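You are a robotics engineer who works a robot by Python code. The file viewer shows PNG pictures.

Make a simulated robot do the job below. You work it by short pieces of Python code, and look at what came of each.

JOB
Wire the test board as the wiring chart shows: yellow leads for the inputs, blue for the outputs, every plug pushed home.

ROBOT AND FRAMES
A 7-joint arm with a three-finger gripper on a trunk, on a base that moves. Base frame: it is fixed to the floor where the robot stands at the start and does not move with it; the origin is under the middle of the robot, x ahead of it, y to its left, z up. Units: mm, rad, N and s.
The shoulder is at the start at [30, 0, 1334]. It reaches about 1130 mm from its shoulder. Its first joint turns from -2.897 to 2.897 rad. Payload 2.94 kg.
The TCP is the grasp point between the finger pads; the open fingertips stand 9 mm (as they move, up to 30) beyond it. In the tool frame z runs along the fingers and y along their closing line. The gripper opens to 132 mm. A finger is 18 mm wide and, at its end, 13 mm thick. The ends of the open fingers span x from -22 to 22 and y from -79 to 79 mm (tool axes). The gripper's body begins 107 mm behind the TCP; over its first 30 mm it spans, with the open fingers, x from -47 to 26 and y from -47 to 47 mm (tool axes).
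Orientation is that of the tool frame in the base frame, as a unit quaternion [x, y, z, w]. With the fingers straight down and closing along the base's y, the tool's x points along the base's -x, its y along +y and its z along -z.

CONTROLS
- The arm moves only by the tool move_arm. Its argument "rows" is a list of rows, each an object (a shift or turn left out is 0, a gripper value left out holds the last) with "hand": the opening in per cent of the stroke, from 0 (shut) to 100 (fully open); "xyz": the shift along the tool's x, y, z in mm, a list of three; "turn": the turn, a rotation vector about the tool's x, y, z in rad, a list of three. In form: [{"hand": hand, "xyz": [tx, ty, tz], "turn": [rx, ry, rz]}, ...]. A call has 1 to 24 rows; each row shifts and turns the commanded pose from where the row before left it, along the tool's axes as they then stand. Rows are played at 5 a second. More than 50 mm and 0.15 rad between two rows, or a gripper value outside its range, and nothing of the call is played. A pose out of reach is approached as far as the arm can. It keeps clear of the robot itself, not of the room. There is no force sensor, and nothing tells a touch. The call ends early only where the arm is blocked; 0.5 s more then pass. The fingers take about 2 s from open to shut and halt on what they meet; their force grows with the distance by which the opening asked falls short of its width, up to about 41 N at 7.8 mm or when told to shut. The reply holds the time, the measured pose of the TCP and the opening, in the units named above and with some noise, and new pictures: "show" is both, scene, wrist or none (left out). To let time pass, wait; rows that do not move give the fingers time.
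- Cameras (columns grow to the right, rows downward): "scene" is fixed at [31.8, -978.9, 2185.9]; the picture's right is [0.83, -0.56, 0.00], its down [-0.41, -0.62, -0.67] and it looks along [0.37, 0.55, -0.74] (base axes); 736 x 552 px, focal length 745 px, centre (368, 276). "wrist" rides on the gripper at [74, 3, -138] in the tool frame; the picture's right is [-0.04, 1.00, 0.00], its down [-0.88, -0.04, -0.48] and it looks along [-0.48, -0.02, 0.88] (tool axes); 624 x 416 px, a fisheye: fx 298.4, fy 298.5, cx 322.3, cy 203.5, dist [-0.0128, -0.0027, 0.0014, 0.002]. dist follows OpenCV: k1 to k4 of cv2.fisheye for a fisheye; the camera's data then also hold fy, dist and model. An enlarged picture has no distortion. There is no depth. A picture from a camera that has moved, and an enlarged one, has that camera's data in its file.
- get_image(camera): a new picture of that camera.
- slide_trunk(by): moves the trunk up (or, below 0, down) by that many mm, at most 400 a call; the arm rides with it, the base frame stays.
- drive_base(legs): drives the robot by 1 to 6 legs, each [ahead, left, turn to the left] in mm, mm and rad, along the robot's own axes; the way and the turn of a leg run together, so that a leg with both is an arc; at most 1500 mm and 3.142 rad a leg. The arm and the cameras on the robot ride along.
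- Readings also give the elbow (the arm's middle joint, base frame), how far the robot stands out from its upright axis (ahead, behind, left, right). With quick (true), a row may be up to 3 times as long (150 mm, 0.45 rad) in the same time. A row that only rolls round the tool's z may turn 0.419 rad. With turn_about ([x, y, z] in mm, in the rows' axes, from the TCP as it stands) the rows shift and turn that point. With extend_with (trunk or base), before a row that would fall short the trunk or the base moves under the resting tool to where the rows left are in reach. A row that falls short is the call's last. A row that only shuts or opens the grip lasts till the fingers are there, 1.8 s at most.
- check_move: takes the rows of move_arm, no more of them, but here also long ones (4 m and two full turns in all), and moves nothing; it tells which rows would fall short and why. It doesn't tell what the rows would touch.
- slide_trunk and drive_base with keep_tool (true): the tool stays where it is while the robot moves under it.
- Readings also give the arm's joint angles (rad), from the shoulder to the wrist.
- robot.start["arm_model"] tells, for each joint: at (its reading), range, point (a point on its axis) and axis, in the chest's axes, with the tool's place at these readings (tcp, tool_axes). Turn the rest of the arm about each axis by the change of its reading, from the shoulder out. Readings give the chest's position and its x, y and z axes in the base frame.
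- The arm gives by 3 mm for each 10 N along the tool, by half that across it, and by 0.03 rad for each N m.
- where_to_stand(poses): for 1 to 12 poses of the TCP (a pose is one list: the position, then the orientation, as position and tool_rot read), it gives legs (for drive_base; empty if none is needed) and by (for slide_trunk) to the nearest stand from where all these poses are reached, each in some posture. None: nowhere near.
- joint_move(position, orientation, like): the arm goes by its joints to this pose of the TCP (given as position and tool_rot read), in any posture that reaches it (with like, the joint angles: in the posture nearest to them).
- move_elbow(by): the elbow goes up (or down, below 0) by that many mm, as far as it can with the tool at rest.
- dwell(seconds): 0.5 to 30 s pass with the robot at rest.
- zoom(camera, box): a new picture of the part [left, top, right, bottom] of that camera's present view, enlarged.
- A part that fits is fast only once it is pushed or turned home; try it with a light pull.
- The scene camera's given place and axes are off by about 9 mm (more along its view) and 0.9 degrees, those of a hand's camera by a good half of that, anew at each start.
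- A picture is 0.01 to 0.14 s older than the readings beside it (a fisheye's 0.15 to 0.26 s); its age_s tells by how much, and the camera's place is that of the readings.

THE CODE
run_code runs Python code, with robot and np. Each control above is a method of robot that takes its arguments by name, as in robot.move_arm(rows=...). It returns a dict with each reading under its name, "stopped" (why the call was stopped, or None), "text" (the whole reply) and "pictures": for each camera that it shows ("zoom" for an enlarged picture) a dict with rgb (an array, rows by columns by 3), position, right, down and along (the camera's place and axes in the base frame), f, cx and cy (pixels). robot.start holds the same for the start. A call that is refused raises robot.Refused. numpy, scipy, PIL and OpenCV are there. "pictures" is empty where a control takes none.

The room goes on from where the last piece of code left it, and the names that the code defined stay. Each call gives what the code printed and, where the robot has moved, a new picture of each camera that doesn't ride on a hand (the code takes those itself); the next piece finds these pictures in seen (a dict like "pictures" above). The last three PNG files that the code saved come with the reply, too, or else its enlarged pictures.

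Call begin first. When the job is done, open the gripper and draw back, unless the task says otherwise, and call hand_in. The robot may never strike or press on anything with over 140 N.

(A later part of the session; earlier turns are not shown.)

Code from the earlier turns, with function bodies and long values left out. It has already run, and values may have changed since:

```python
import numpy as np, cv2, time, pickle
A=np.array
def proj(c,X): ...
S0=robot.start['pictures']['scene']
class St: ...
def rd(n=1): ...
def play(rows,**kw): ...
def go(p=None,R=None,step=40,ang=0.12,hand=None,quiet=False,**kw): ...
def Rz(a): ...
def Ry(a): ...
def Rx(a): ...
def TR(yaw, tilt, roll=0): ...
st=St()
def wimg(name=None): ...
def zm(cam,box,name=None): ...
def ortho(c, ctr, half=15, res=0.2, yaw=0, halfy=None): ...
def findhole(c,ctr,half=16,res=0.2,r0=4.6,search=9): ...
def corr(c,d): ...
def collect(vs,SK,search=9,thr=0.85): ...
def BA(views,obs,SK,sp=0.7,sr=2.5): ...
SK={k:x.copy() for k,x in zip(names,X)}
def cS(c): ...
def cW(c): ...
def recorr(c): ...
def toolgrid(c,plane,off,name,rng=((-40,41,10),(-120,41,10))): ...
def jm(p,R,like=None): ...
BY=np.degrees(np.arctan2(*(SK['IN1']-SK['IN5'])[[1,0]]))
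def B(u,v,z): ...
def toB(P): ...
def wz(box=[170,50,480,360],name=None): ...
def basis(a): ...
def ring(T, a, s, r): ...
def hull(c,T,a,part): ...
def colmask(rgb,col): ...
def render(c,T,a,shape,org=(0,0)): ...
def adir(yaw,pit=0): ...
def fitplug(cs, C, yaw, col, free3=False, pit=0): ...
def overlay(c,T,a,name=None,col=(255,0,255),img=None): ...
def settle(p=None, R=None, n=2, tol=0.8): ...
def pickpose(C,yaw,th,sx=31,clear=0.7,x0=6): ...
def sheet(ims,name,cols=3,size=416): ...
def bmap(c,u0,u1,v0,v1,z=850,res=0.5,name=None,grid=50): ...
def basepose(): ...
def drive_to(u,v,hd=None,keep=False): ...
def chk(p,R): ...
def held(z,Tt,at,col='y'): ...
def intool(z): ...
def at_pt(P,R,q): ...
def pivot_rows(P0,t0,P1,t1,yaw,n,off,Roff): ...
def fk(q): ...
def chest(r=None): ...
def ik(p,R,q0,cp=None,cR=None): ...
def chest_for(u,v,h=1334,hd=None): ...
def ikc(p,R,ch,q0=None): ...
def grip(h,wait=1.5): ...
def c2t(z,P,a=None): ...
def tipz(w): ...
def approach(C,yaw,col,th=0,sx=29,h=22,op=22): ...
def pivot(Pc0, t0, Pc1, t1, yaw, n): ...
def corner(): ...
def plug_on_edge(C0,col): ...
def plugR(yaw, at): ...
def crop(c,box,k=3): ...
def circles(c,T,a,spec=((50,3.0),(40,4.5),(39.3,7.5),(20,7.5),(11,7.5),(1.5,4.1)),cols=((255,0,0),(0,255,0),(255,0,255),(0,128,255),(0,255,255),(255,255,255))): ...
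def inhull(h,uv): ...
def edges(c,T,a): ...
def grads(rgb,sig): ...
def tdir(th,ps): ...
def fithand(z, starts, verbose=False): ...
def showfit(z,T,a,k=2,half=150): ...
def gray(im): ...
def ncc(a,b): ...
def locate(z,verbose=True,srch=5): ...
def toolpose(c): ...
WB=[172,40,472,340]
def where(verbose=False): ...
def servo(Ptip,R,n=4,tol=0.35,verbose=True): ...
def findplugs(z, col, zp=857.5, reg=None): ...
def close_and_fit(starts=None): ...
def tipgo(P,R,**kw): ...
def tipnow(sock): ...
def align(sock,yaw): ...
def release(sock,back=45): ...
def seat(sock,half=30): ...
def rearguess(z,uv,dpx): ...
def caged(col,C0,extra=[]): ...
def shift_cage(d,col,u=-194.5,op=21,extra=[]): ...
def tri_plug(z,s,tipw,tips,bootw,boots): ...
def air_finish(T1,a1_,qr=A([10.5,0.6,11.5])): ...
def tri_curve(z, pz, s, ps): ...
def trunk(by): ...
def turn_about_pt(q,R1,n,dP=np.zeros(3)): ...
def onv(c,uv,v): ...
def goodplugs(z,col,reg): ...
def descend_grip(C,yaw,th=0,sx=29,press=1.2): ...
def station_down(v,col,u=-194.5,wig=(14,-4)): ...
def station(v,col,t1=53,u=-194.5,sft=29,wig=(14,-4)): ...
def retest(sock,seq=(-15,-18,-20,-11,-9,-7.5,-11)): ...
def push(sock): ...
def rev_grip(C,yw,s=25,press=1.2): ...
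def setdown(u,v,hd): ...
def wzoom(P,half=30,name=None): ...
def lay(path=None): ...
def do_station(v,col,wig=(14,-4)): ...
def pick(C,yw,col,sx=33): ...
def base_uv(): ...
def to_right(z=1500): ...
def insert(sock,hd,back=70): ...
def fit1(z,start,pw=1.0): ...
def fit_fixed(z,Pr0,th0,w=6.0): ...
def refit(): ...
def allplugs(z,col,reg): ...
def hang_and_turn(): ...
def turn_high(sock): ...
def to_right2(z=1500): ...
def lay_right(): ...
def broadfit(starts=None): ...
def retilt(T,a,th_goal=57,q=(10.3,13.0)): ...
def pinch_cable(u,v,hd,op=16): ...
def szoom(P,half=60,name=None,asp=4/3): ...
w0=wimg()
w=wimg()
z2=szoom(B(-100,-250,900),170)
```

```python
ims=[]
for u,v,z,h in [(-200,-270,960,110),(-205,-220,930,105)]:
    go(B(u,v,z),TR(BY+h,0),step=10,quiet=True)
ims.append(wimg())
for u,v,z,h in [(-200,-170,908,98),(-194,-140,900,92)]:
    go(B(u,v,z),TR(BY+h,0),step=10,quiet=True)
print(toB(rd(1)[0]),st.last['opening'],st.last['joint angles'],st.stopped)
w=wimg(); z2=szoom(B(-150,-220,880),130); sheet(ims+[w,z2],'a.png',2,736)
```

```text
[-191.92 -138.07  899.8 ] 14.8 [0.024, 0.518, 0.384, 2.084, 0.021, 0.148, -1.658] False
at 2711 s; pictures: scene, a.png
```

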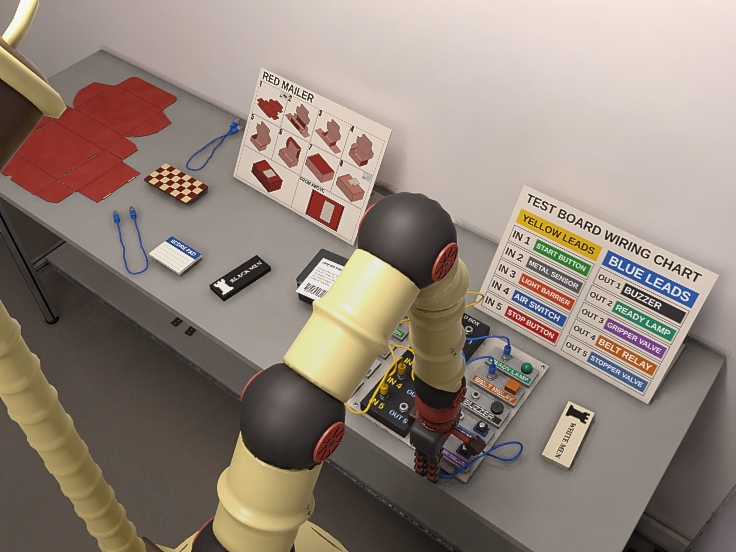

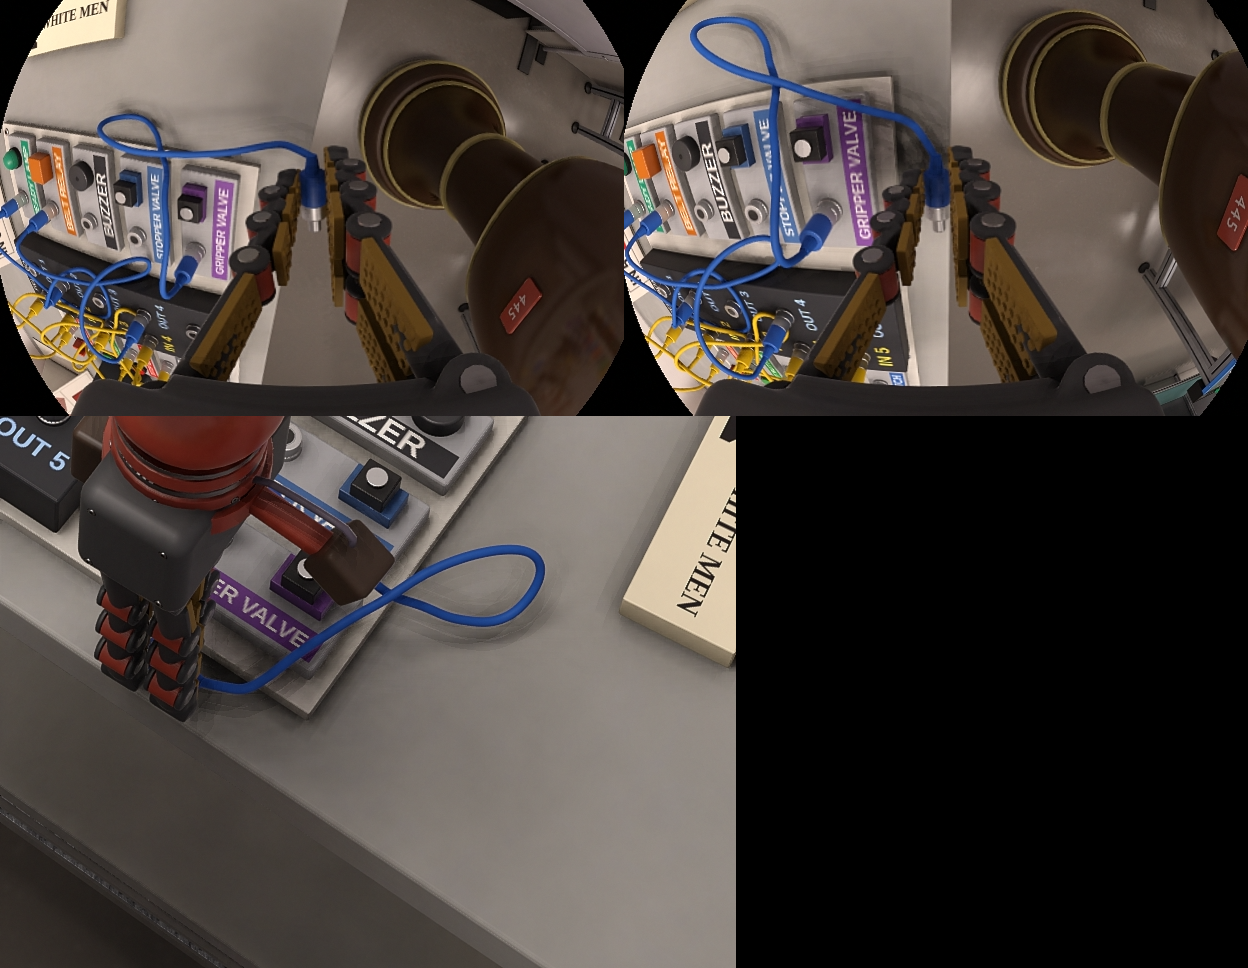

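```python
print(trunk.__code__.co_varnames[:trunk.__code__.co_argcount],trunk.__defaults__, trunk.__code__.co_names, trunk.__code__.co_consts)
go(B(-194,-190,905),TR(BY+92,0),step=10,quiet=True)
p0=rd(2)[0]
r=robot.slide_trunk(by=-140,keep_tool=True); print(r['stopped'])
pm,Rm,o=rd(3); print(toB(pm),toB(p0),toB(st.p),st.last['joint angles'],chest()[0] if chest.__code__.co_argcount==0 else chest(st.last)[0])
w=wimg(); z2=szoom(B(-150,-220,880),130); sheet([w,z2],'a.png',2,736)
```

```text
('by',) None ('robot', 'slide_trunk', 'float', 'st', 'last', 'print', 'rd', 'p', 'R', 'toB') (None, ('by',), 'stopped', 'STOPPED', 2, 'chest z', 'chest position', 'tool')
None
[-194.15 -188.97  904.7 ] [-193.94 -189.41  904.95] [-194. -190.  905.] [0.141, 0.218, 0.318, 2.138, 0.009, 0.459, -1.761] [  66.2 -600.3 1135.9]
at 2718 s; pictures: scene, a.png
```

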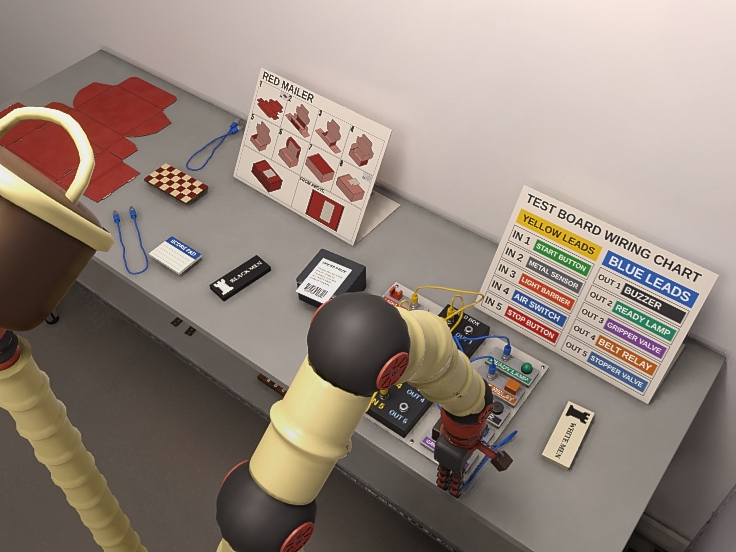

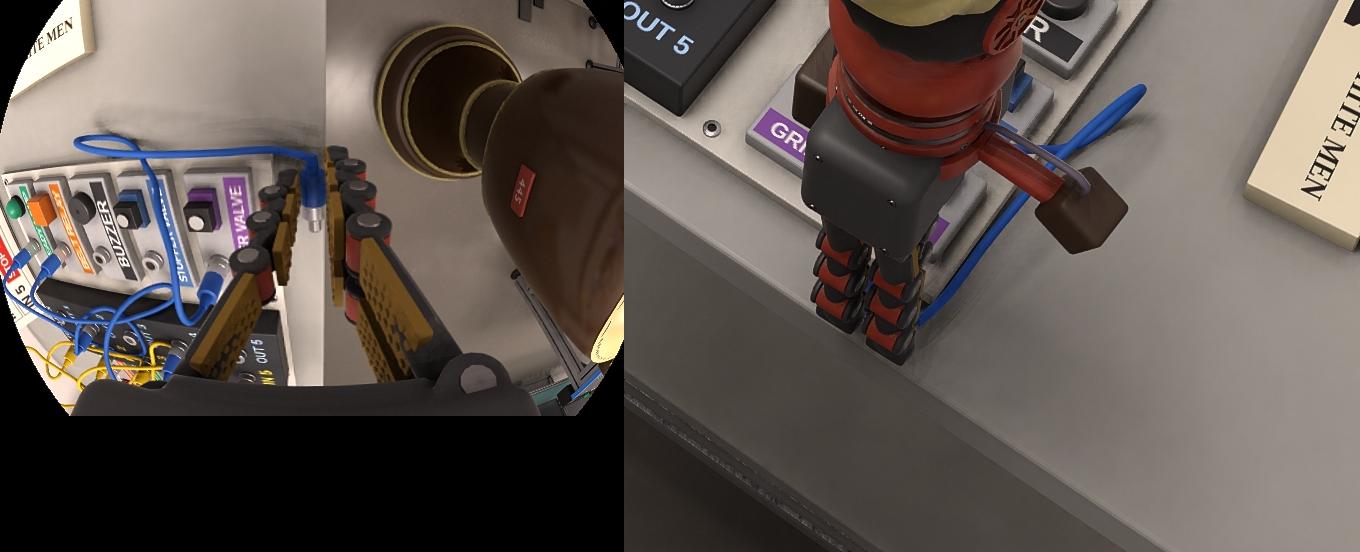

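```python
d,ims=do_station(-200,'b',wig=(2,-3))
z2=szoom(B(-180,-200,870),70)
sheet(ims+[z2],'a.png',3,520)
```

```text
corner [-194.8  -199.46  850.19]
open 18.5
plug [-196.3  -189.27  857.5 ] 90.7 -341 tool [-0.21  2.33 21.6 ] [-1.    0.02 -0.  ] s_foot 39.3
corner [-193.11 -191.75  850.15] [0.606, 0.562, 0.445, 1.791, 0.81, 1.141, -2.845]
in hand: score -82.3 rear [ 7.98  1.91 16.56] theta 53.2 psi 3.9 tip [-15.94   4.65  48.5 ] s_corner 12.5
shift forward by 3.4
at 2732 s; pictures: scene, a.png
```

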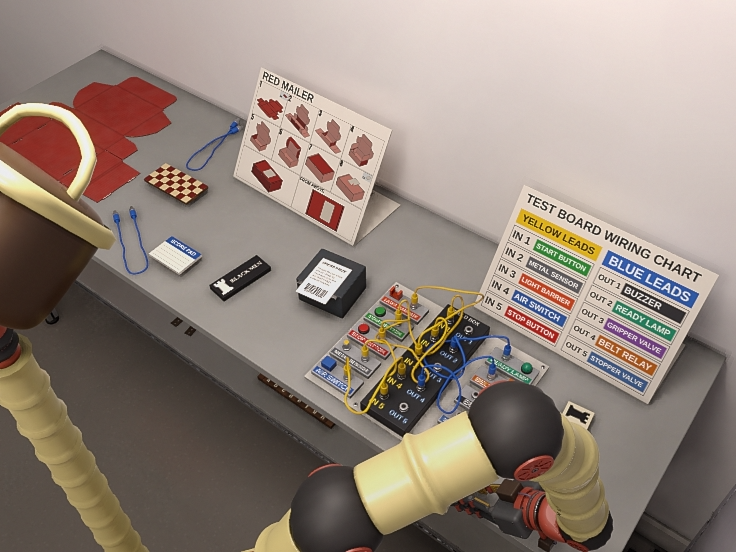

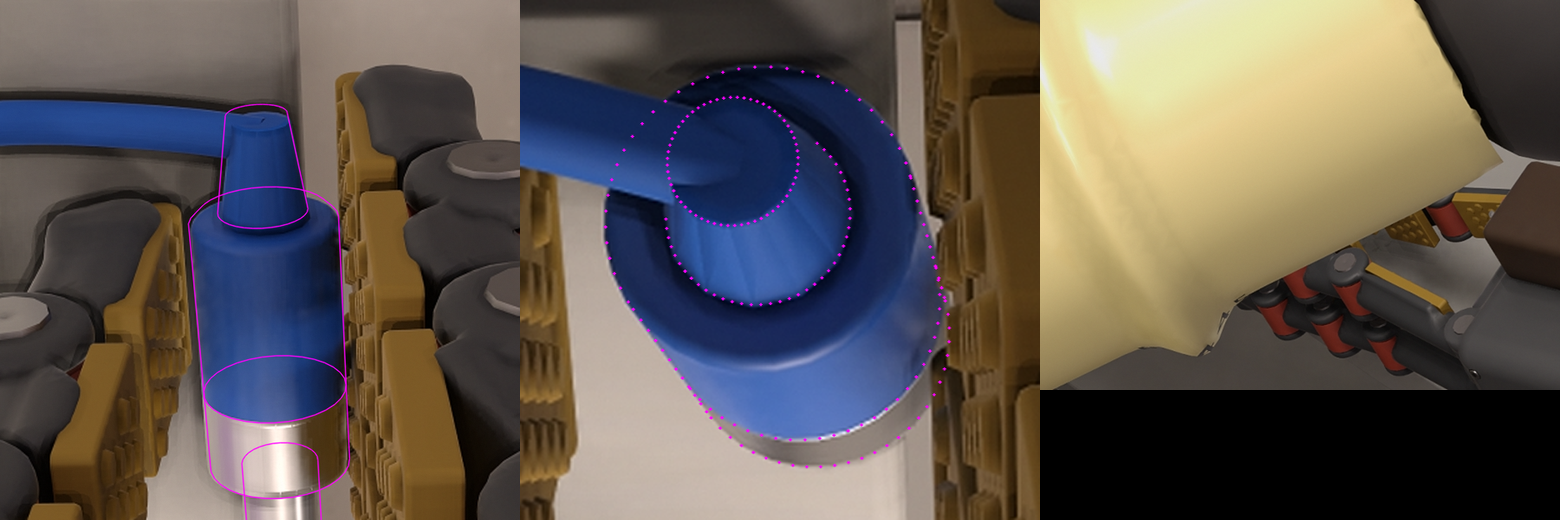

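```python
d,im=shift_cage(3.4,'b',op=15)
sheet([im],'a.png',1,520)
```

```text
[-194.29 -186.56  850.28]
in hand: score -84.5 rear [10.25  2.07 13.33] theta 53.1 psi 2.4 tip [-13.72   3.72  45.31] s_corner 8.6
shift forward by -0.5
at 2734 s; pictures: scene, a.png
```

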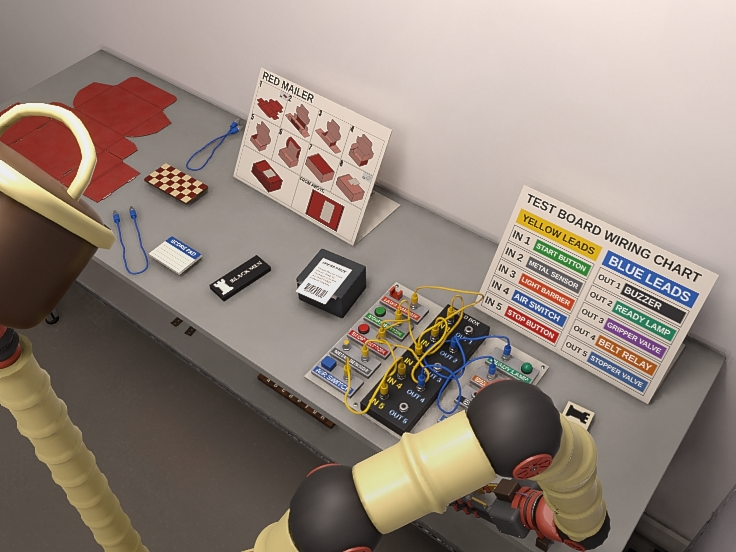

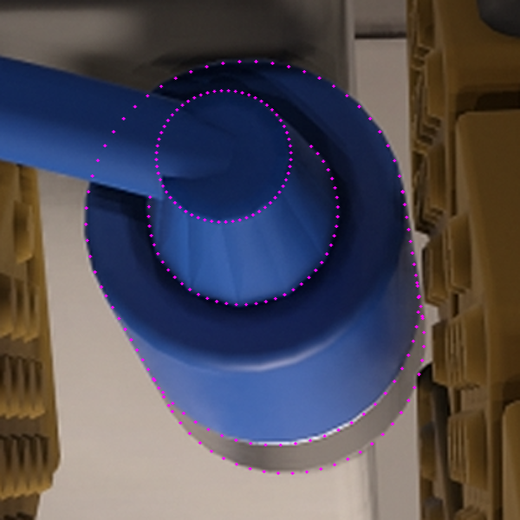

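```python
im=close_and_fit(); w=wimg()
sheet([im,w],'a.png',2,620)
```

```text
closed 14.8 lifted 14.8
in hand: score -76.4 rear [ 9.86  0.72 13.42] theta 53.2 psi 0.7 tip [-14.09   1.18  45.45] s_corner 9.0
at 2739 s; pictures: scene, a.png
```

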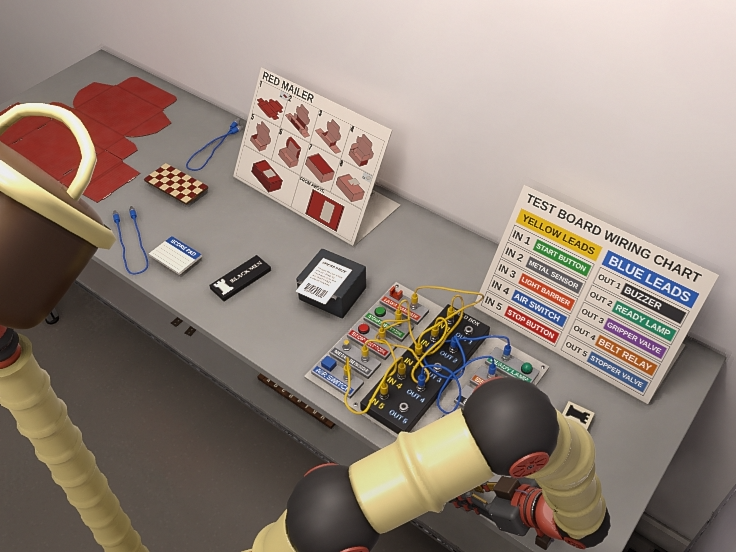

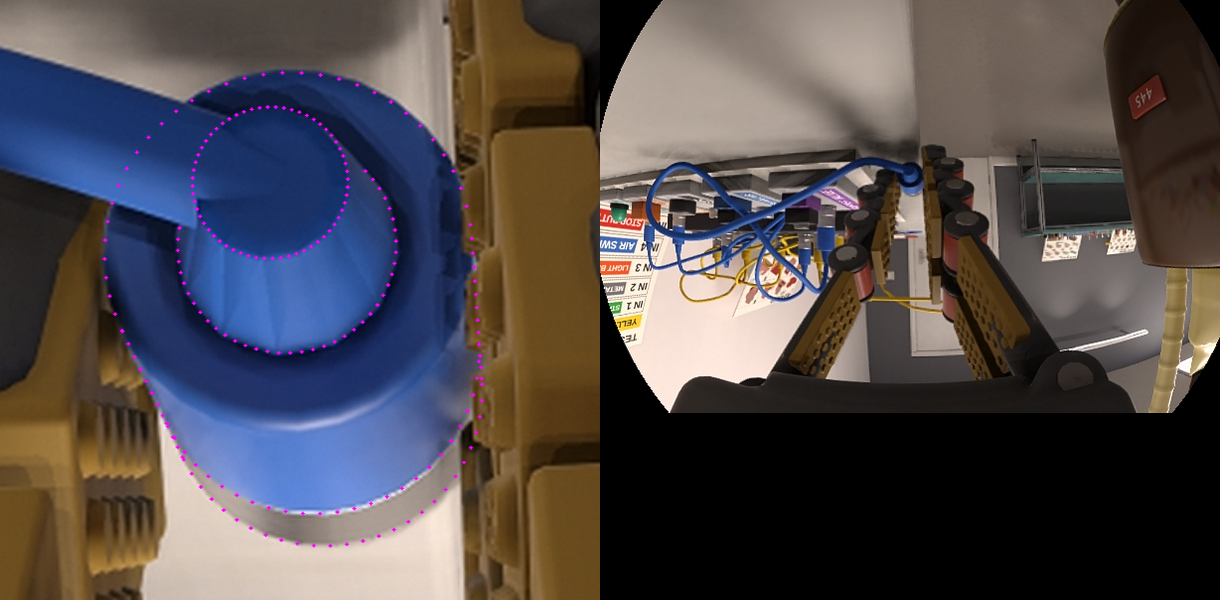

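```python
go(st.p+A([0,0,50]),step=15,quiet=True)
tipgo(B(-170,-150,990),TR(BY+90,25),step=15,quiet=True)
trunk(110)
print(toB(st.p),toB(rd(1)[0]),st.last['joint angles'])
tipgo(B(-120,-20,1170),TR(BY+90,5),step=15,quiet=True)
T,a,im=refit(); w=wimg(); z2=szoom(B(-100,-120,1020),200)
sheet([im,w,z2],'a.png',3,600)
```

```text
chest z 1241.7 tool [-167.45 -179.47 1136.  ]
[-167.45 -179.47 1136.  ] [-167.65 -179.13 1136.  ] [0.351, 0.134, 0.278, 1.972, 0.503, 0.976, -2.257]
kept depth: score -66.2 rear [ 9.92  0.72 13.53] theta 52.8 psi 0.8 tip [-14.23   1.3   45.41]
at 2749 s; pictures: scene, a.png
```

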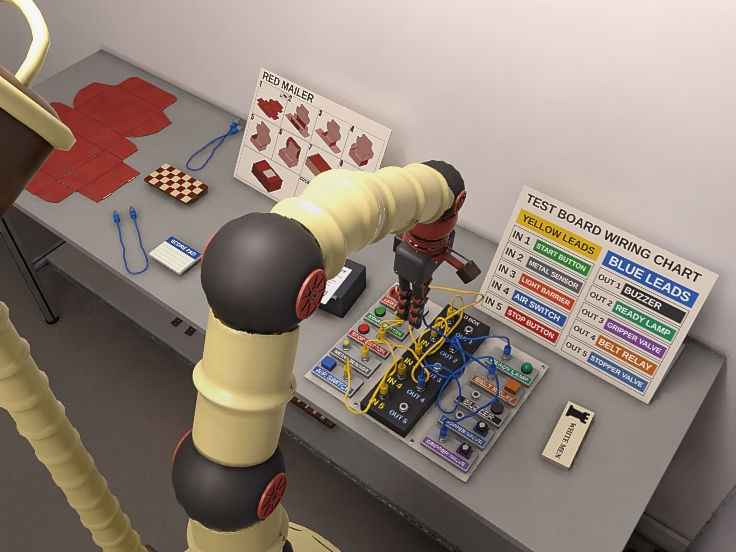

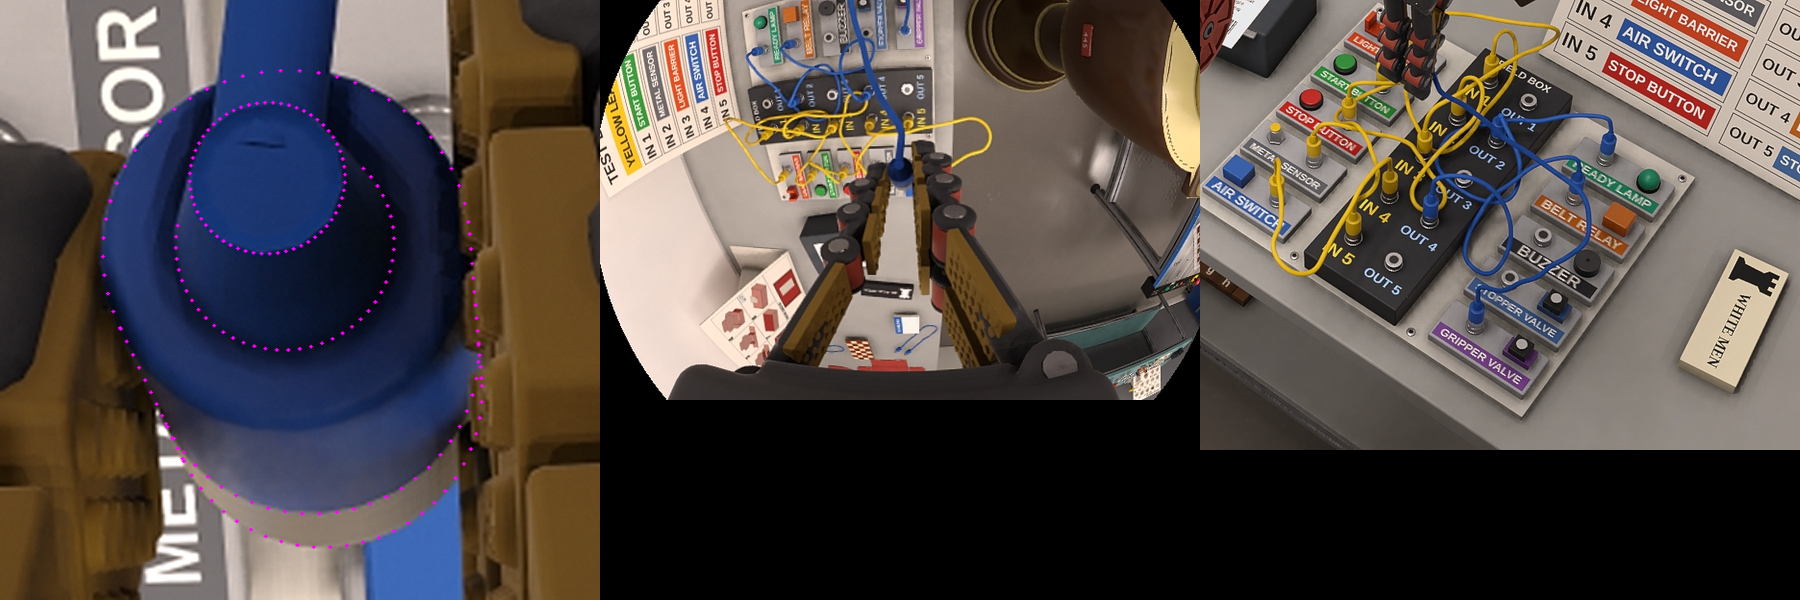

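```python
ims=[]
for u,v,z,h in [(-20,-50,1175,45),(40,-150,1170,0)]:
    tipgo(B(u,v,z),TR(BY+h,0),step=15,ang=0.1,quiet=True)
ims.append(wimg())
for u,v,z,h,t in [(20,-240,1160,-45,-10),(-30,-280,1150,-85,-25)]:
    tipgo(B(u,v,z),TR(BY+h,t),step=15,ang=0.1,quiet=True)
print(st.stopped,st.last['joint angles'])
T,a,im=refit(); w=wimg(); z2=szoom(B(-60,-150,1000),200)
sheet(ims+[w,im,z2],'a.png',2,700)
```

```text
False [0.424, 0.466, 0.138, 1.456, 0.389, 1.318, 0.904]
kept depth: score -82.2 rear [ 9.97  0.62 13.54] theta 52.7 psi 1.3 tip [-14.26   1.56  45.36]
at 2759 s; pictures: scene, a.png
```

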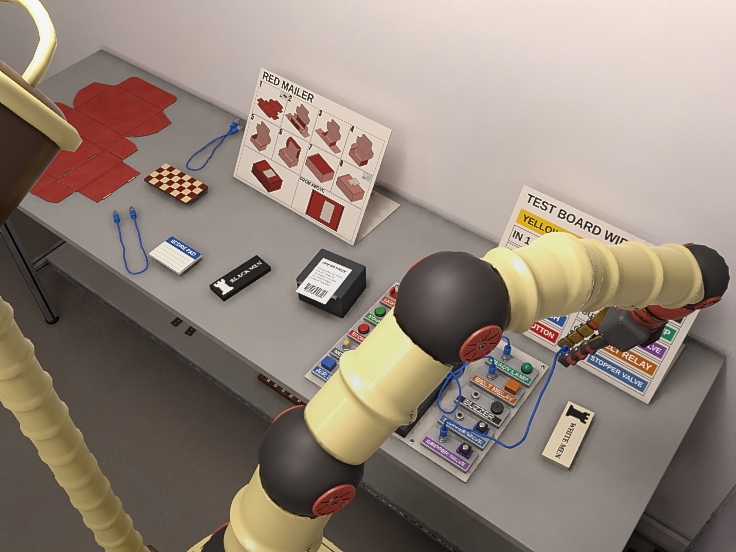

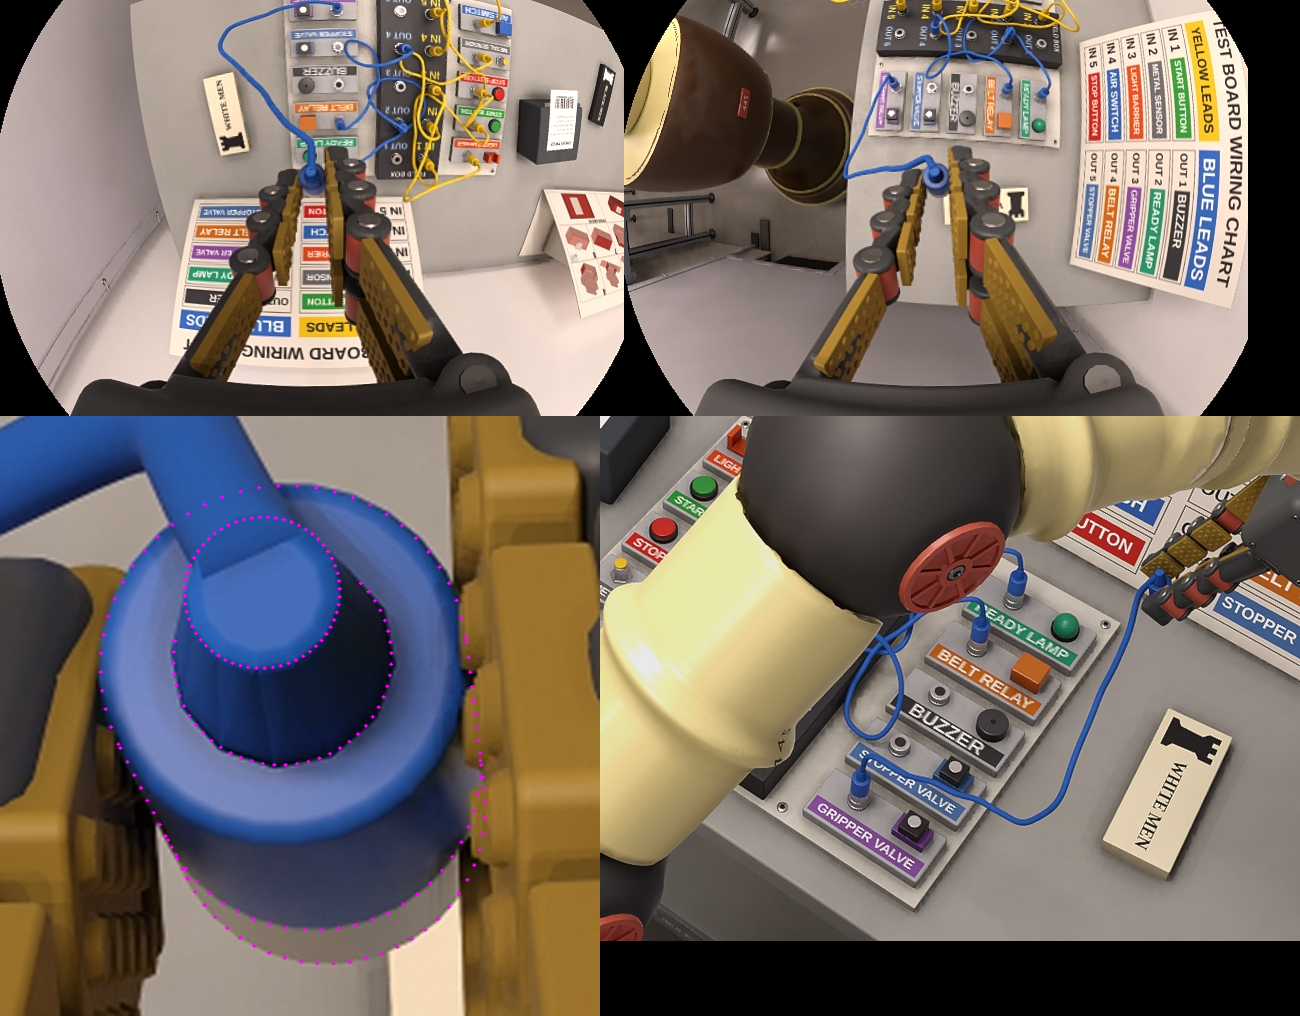

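```python
for u,v,z,h in [(-30,-200,1170,-70),(-30,-90,1160,-55),(-10,-10,1120,-50),(10,-10,1050,-65),(0,-24,1005,-88)]:
    tipgo(B(u,v,z),plugR(BY+h,st.at),step=15,ang=0.1,quiet=True)
print(st.stopped,st.last['joint angles'])
T,a,im=refit(); w=wimg(); z1=wz(WB); z2=szoom(B(-30,-80,950),140)
sheet([w,im,z1,z2],'a.png',2,700)
```

```text
False [0.11, 0.543, 0.319, 1.548, 0.773, 1.005, 0.902]
kept depth: score -78.5 rear [10.03  0.65 13.39] theta 52.8 psi 1.3 tip [-14.17   1.55  45.22]
at 2768 s; pictures: scene, a.png
```

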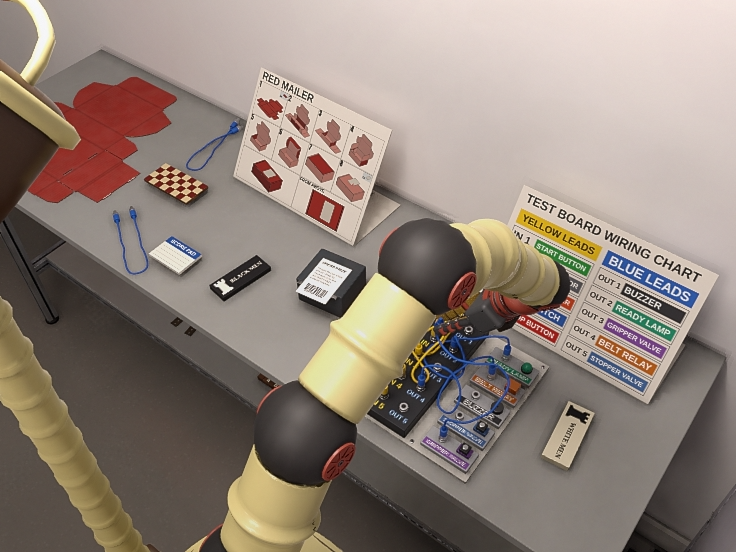

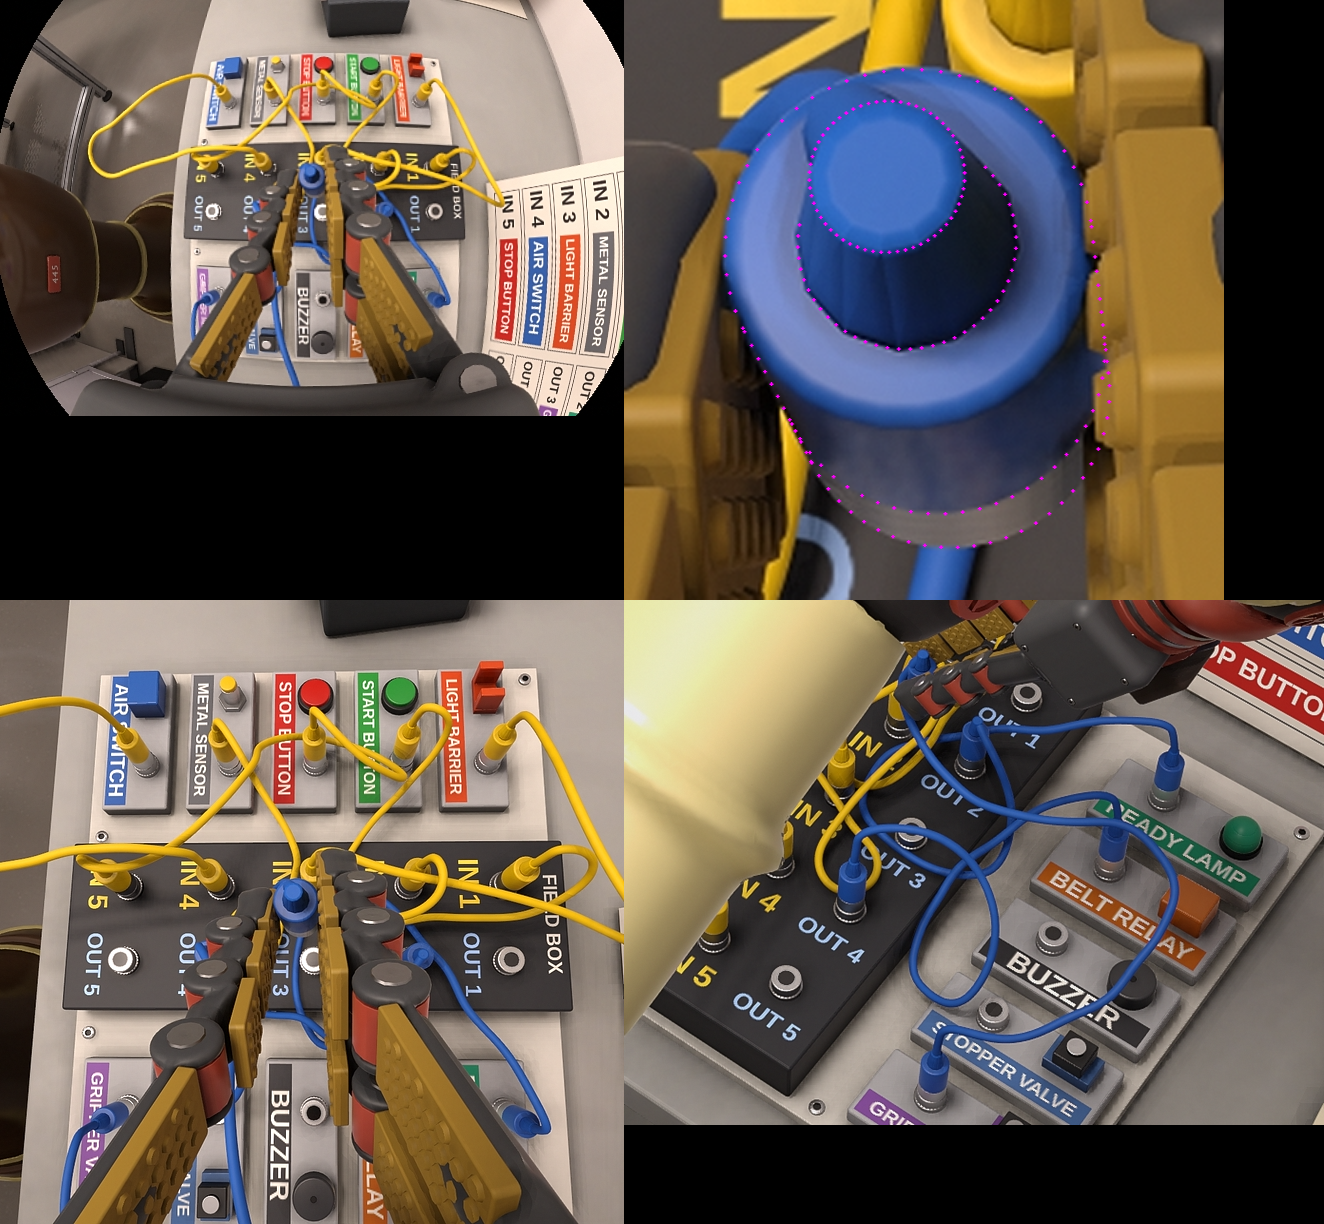

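```python
z2=szoom(B(0,-30,1000),60); z1=wz([262,120,392,250])
sheet([z1,z2],'a.png',2,736)
```

```text
at 2768 s; pictures: a.png
```

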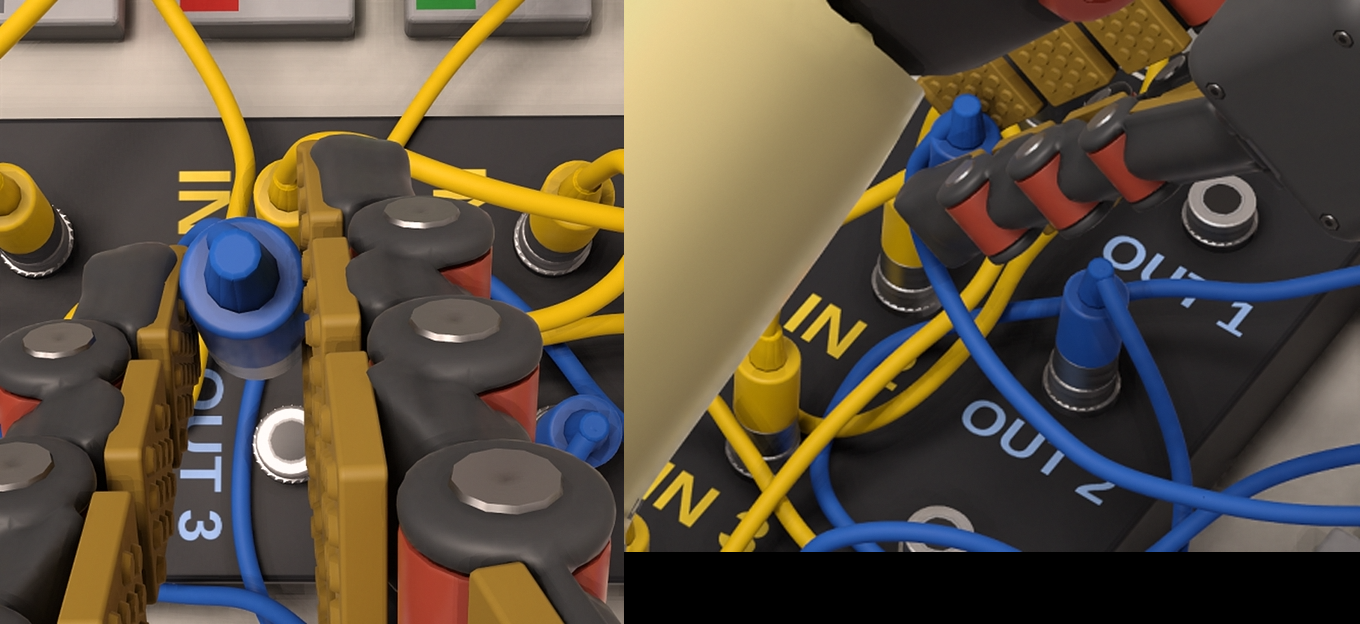

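```python
for u,v,z,h,t in [(0,-24,1070,-45,-30),(-10,10,1120,10,-10),(-60,125,1145,68,0)]:
    tipgo(B(u,v,z),TR(BY+h,t),step=15,ang=0.1,quiet=True)
print(st.stopped,st.last['joint angles'])
T,a,im=refit(); w=wimg(); z2=szoom(B(-60,-30,1020),200)
sheet([w,im,z2],'a.png',3,640)
```

```text
False [-0.415, 0.291, 0.248, 1.552, 0.0, 1.047, -0.777]
kept depth: score -66.3 rear [ 9.99  0.64 13.58] theta 52.6 psi 1.0 tip [-14.29   1.33  45.37]
at 2777 s; pictures: scene, a.png
```

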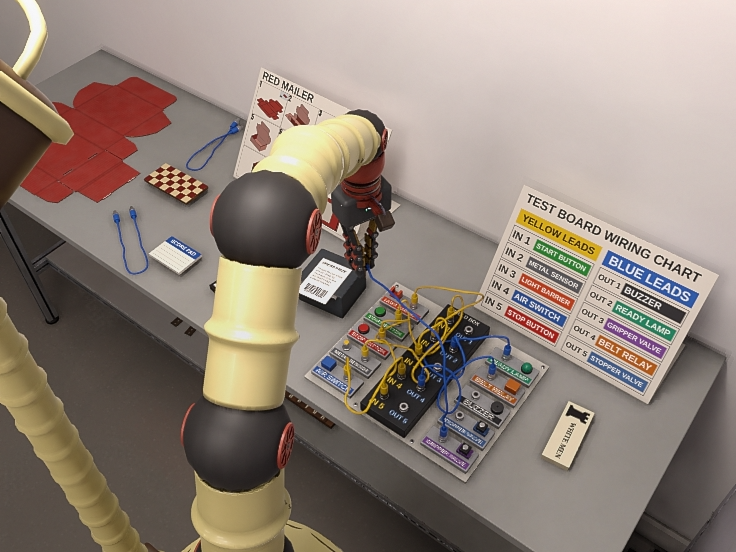

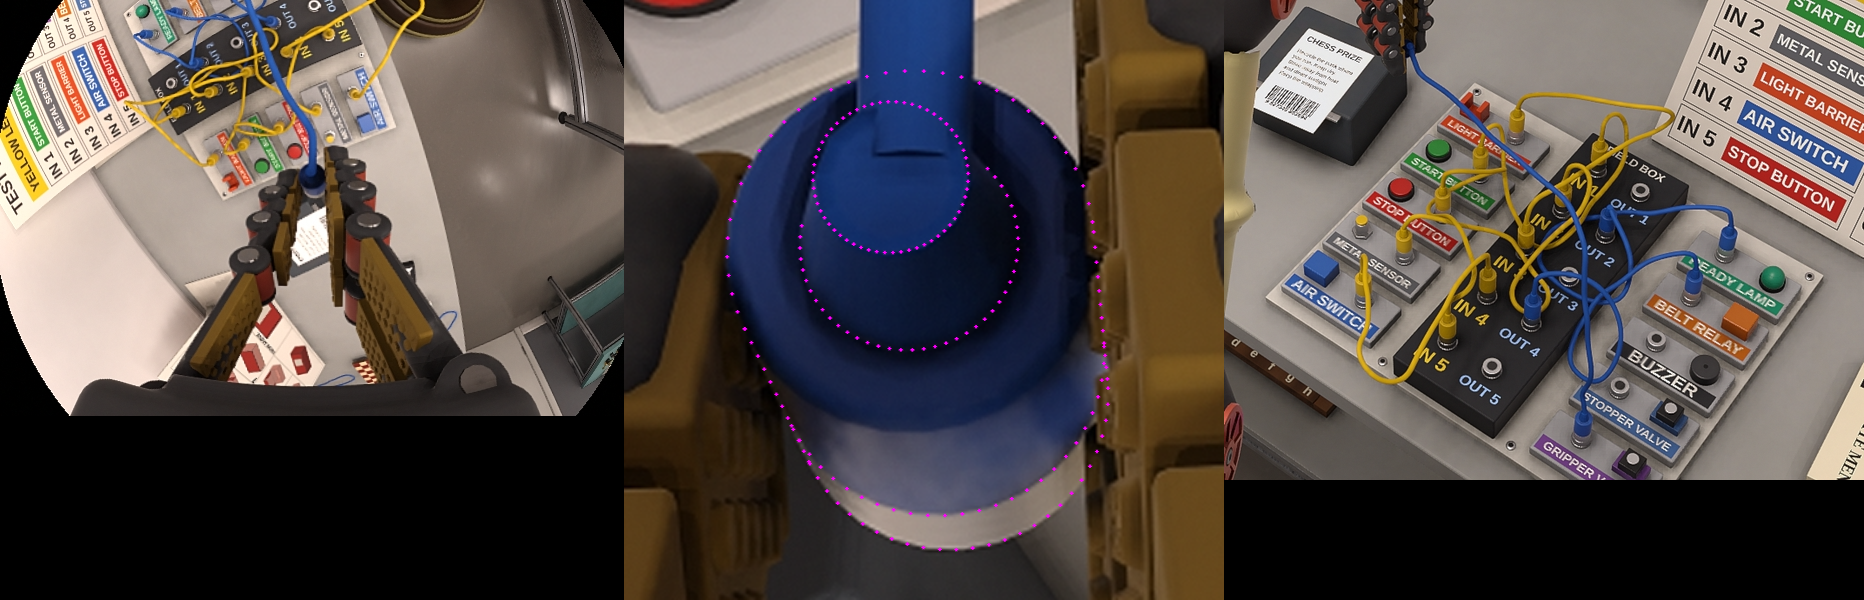

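```python
for u,v,z,h,t in [(-70,200,1085,55,-5),(-30,190,1060,10,-15),(15,130,1050,-30,-25)]:
    tipgo(B(u,v,z),TR(BY+h,t),step=12,ang=0.1,quiet=True)
print(st.stopped,st.last['joint angles'])
T,a,im=refit(); w=wimg(); z2=szoom(B(-60,-10,1000),180)
sheet([w,im,z2],'a.png',3,640)
```

```text
False [-0.267, 0.787, 0.166, 1.1, 0.307, 1.407, 0.682]
kept depth: score -77.2 rear [ 9.98  0.68 13.43] theta 52.8 psi 1.2 tip [-14.18   1.51  45.3 ]
at 2784 s; pictures: scene, a.png
```

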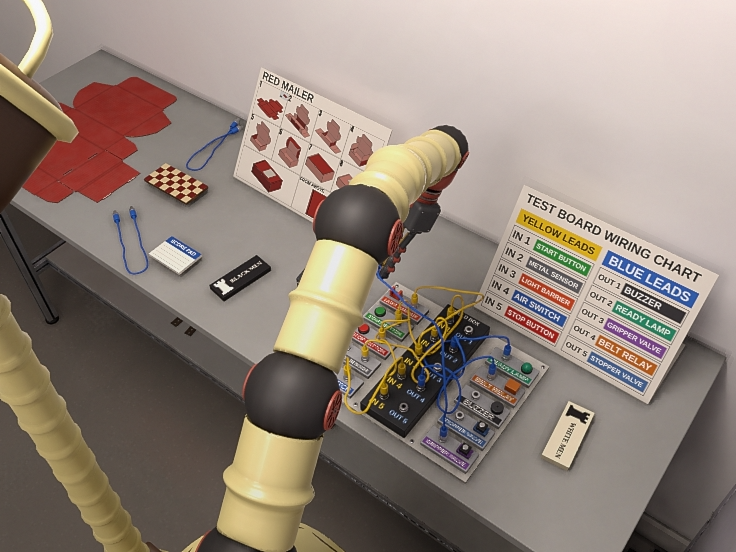

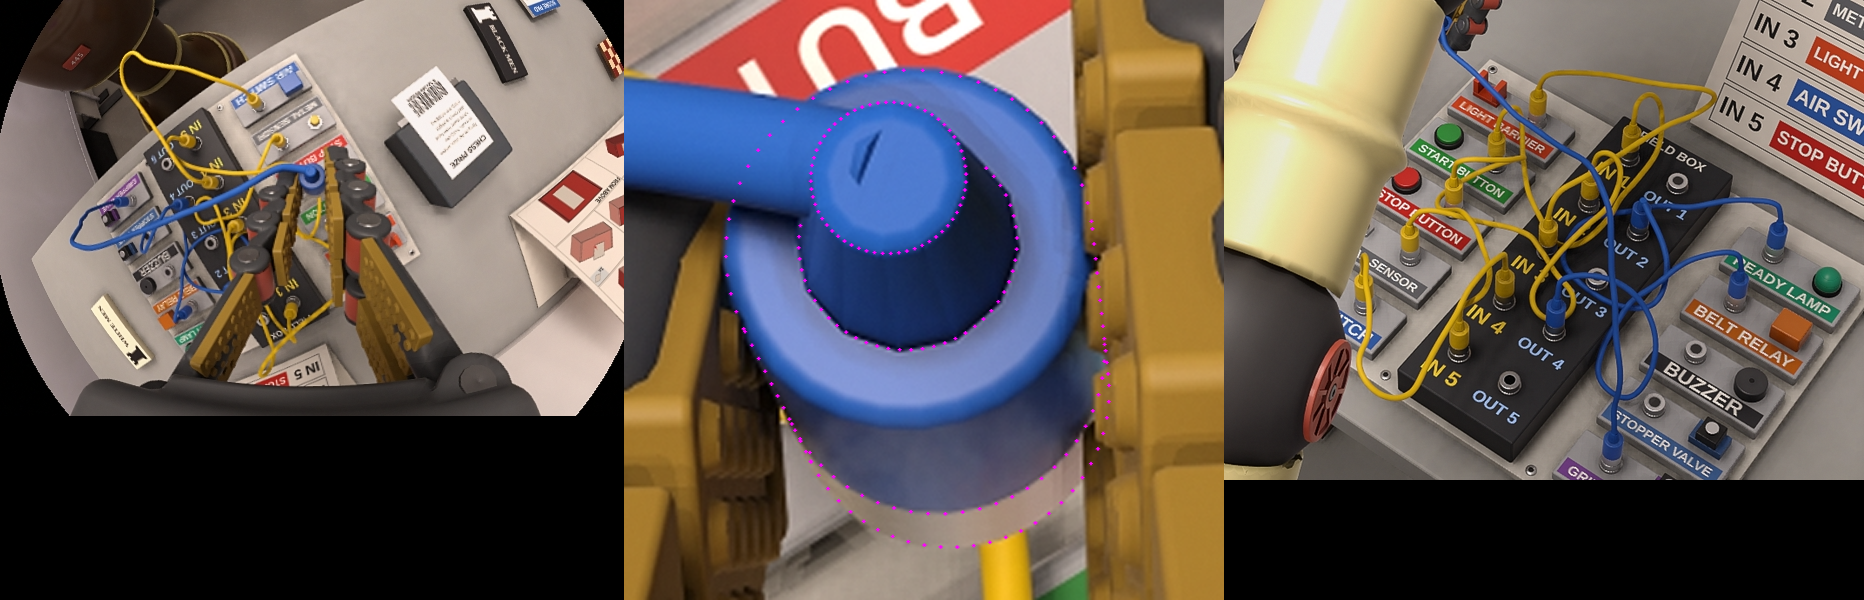

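```python
for u,v,z,h in [(15,60,1025,-45),(5,0,1000,-60),(0,-24,975,-68)]:
    tipgo(B(u,v,z),plugR(BY+h,st.at),step=12,ang=0.1,quiet=True)
print(st.stopped,st.last['joint angles'])
T,a,im=refit(); w=wimg(); z1=wz([262,120,392,250]); z2=szoom(B(-30,-60,970),140)
sheet([w,im,z1,z2],'a.png',2,700)
```

```text
False [0.08, 0.698, 0.318, 1.332, 0.599, 1.192, 0.756]
kept depth: score -74.5 rear [10.06  0.68 13.34] theta 52.7 psi 1.1 tip [-14.15   1.47  45.17]
at 2789 s; pictures: scene, a.png
```

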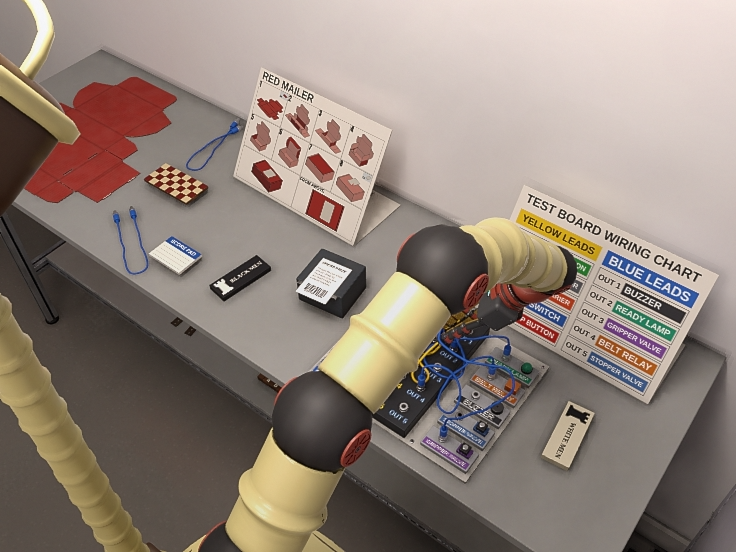

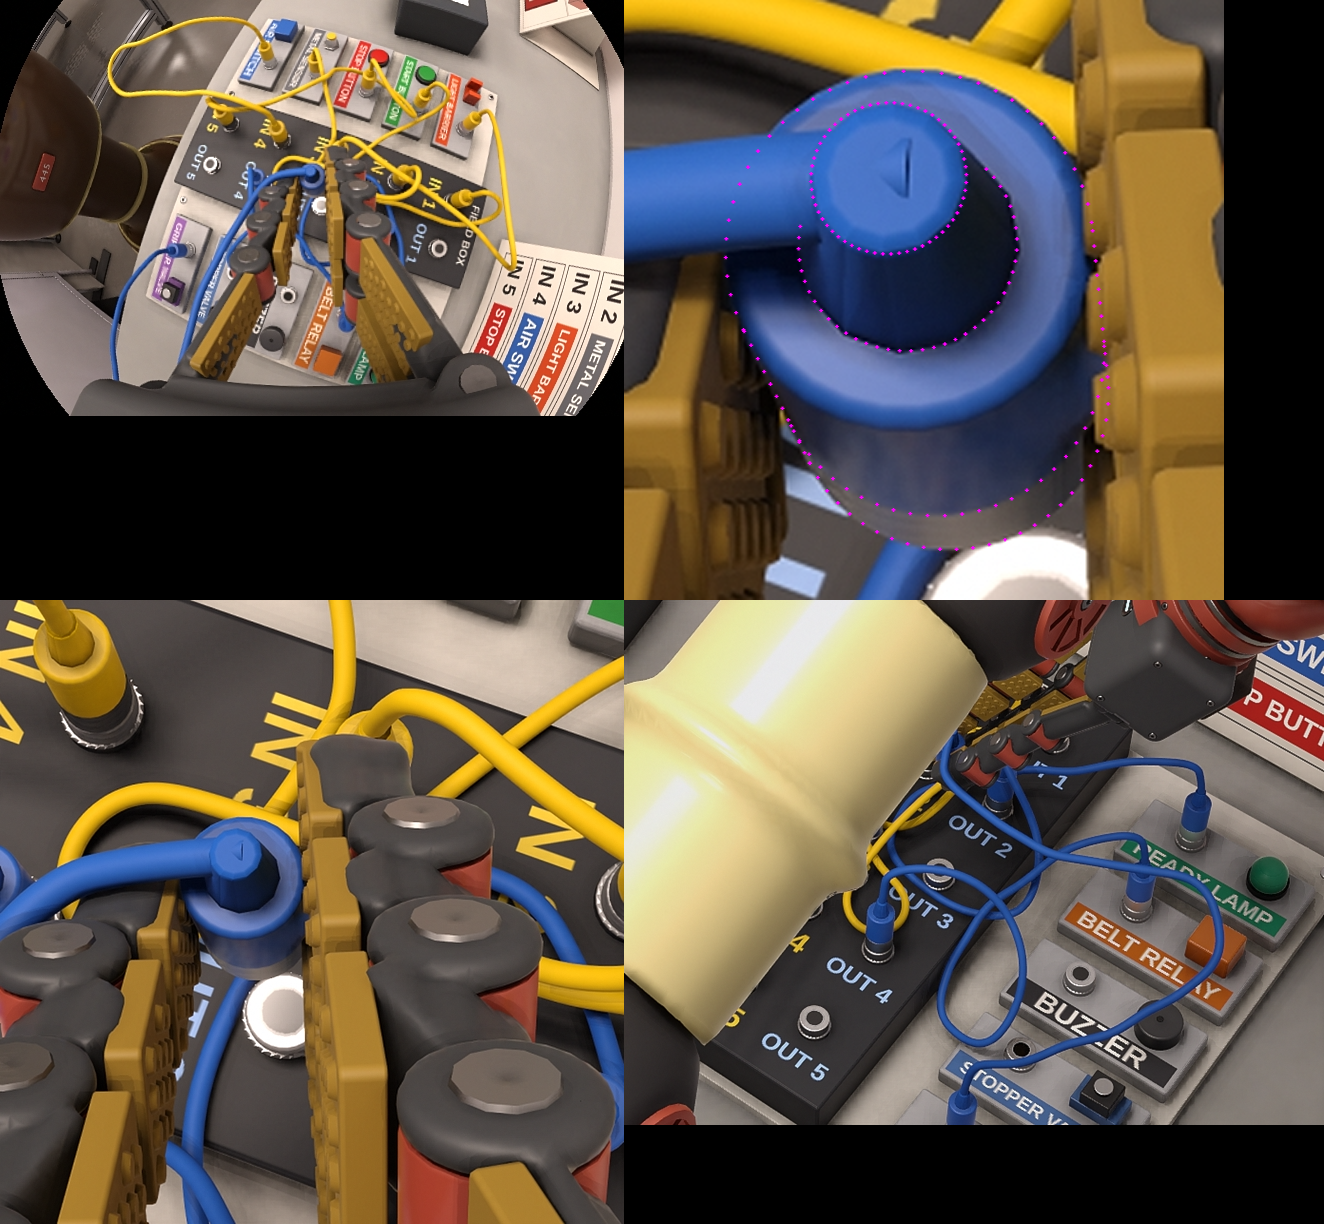

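```python
tipgo(B(0,-24,945),plugR(BY-72,st.at),step=8,quiet=True); rd(1)
za=szoom(SK['OUT3']+A([0,0,20]),55)
tipgo(B(0,-24,918),plugR(BY-72,st.at),step=8,quiet=True); rd(1)
T,a,im=refit(); z1=wz([262,120,392,250]); z2=szoom(SK['OUT3']+A([0,0,20]),55)
sheet([za,z2,im,z1],'a.png',2,700)
```

```text
kept depth: score -71.0 rear [ 9.99  0.66 13.49] theta 52.8 psi 0.9 tip [-14.21   1.29  45.33]
at 2793 s; pictures: scene, a.png
```

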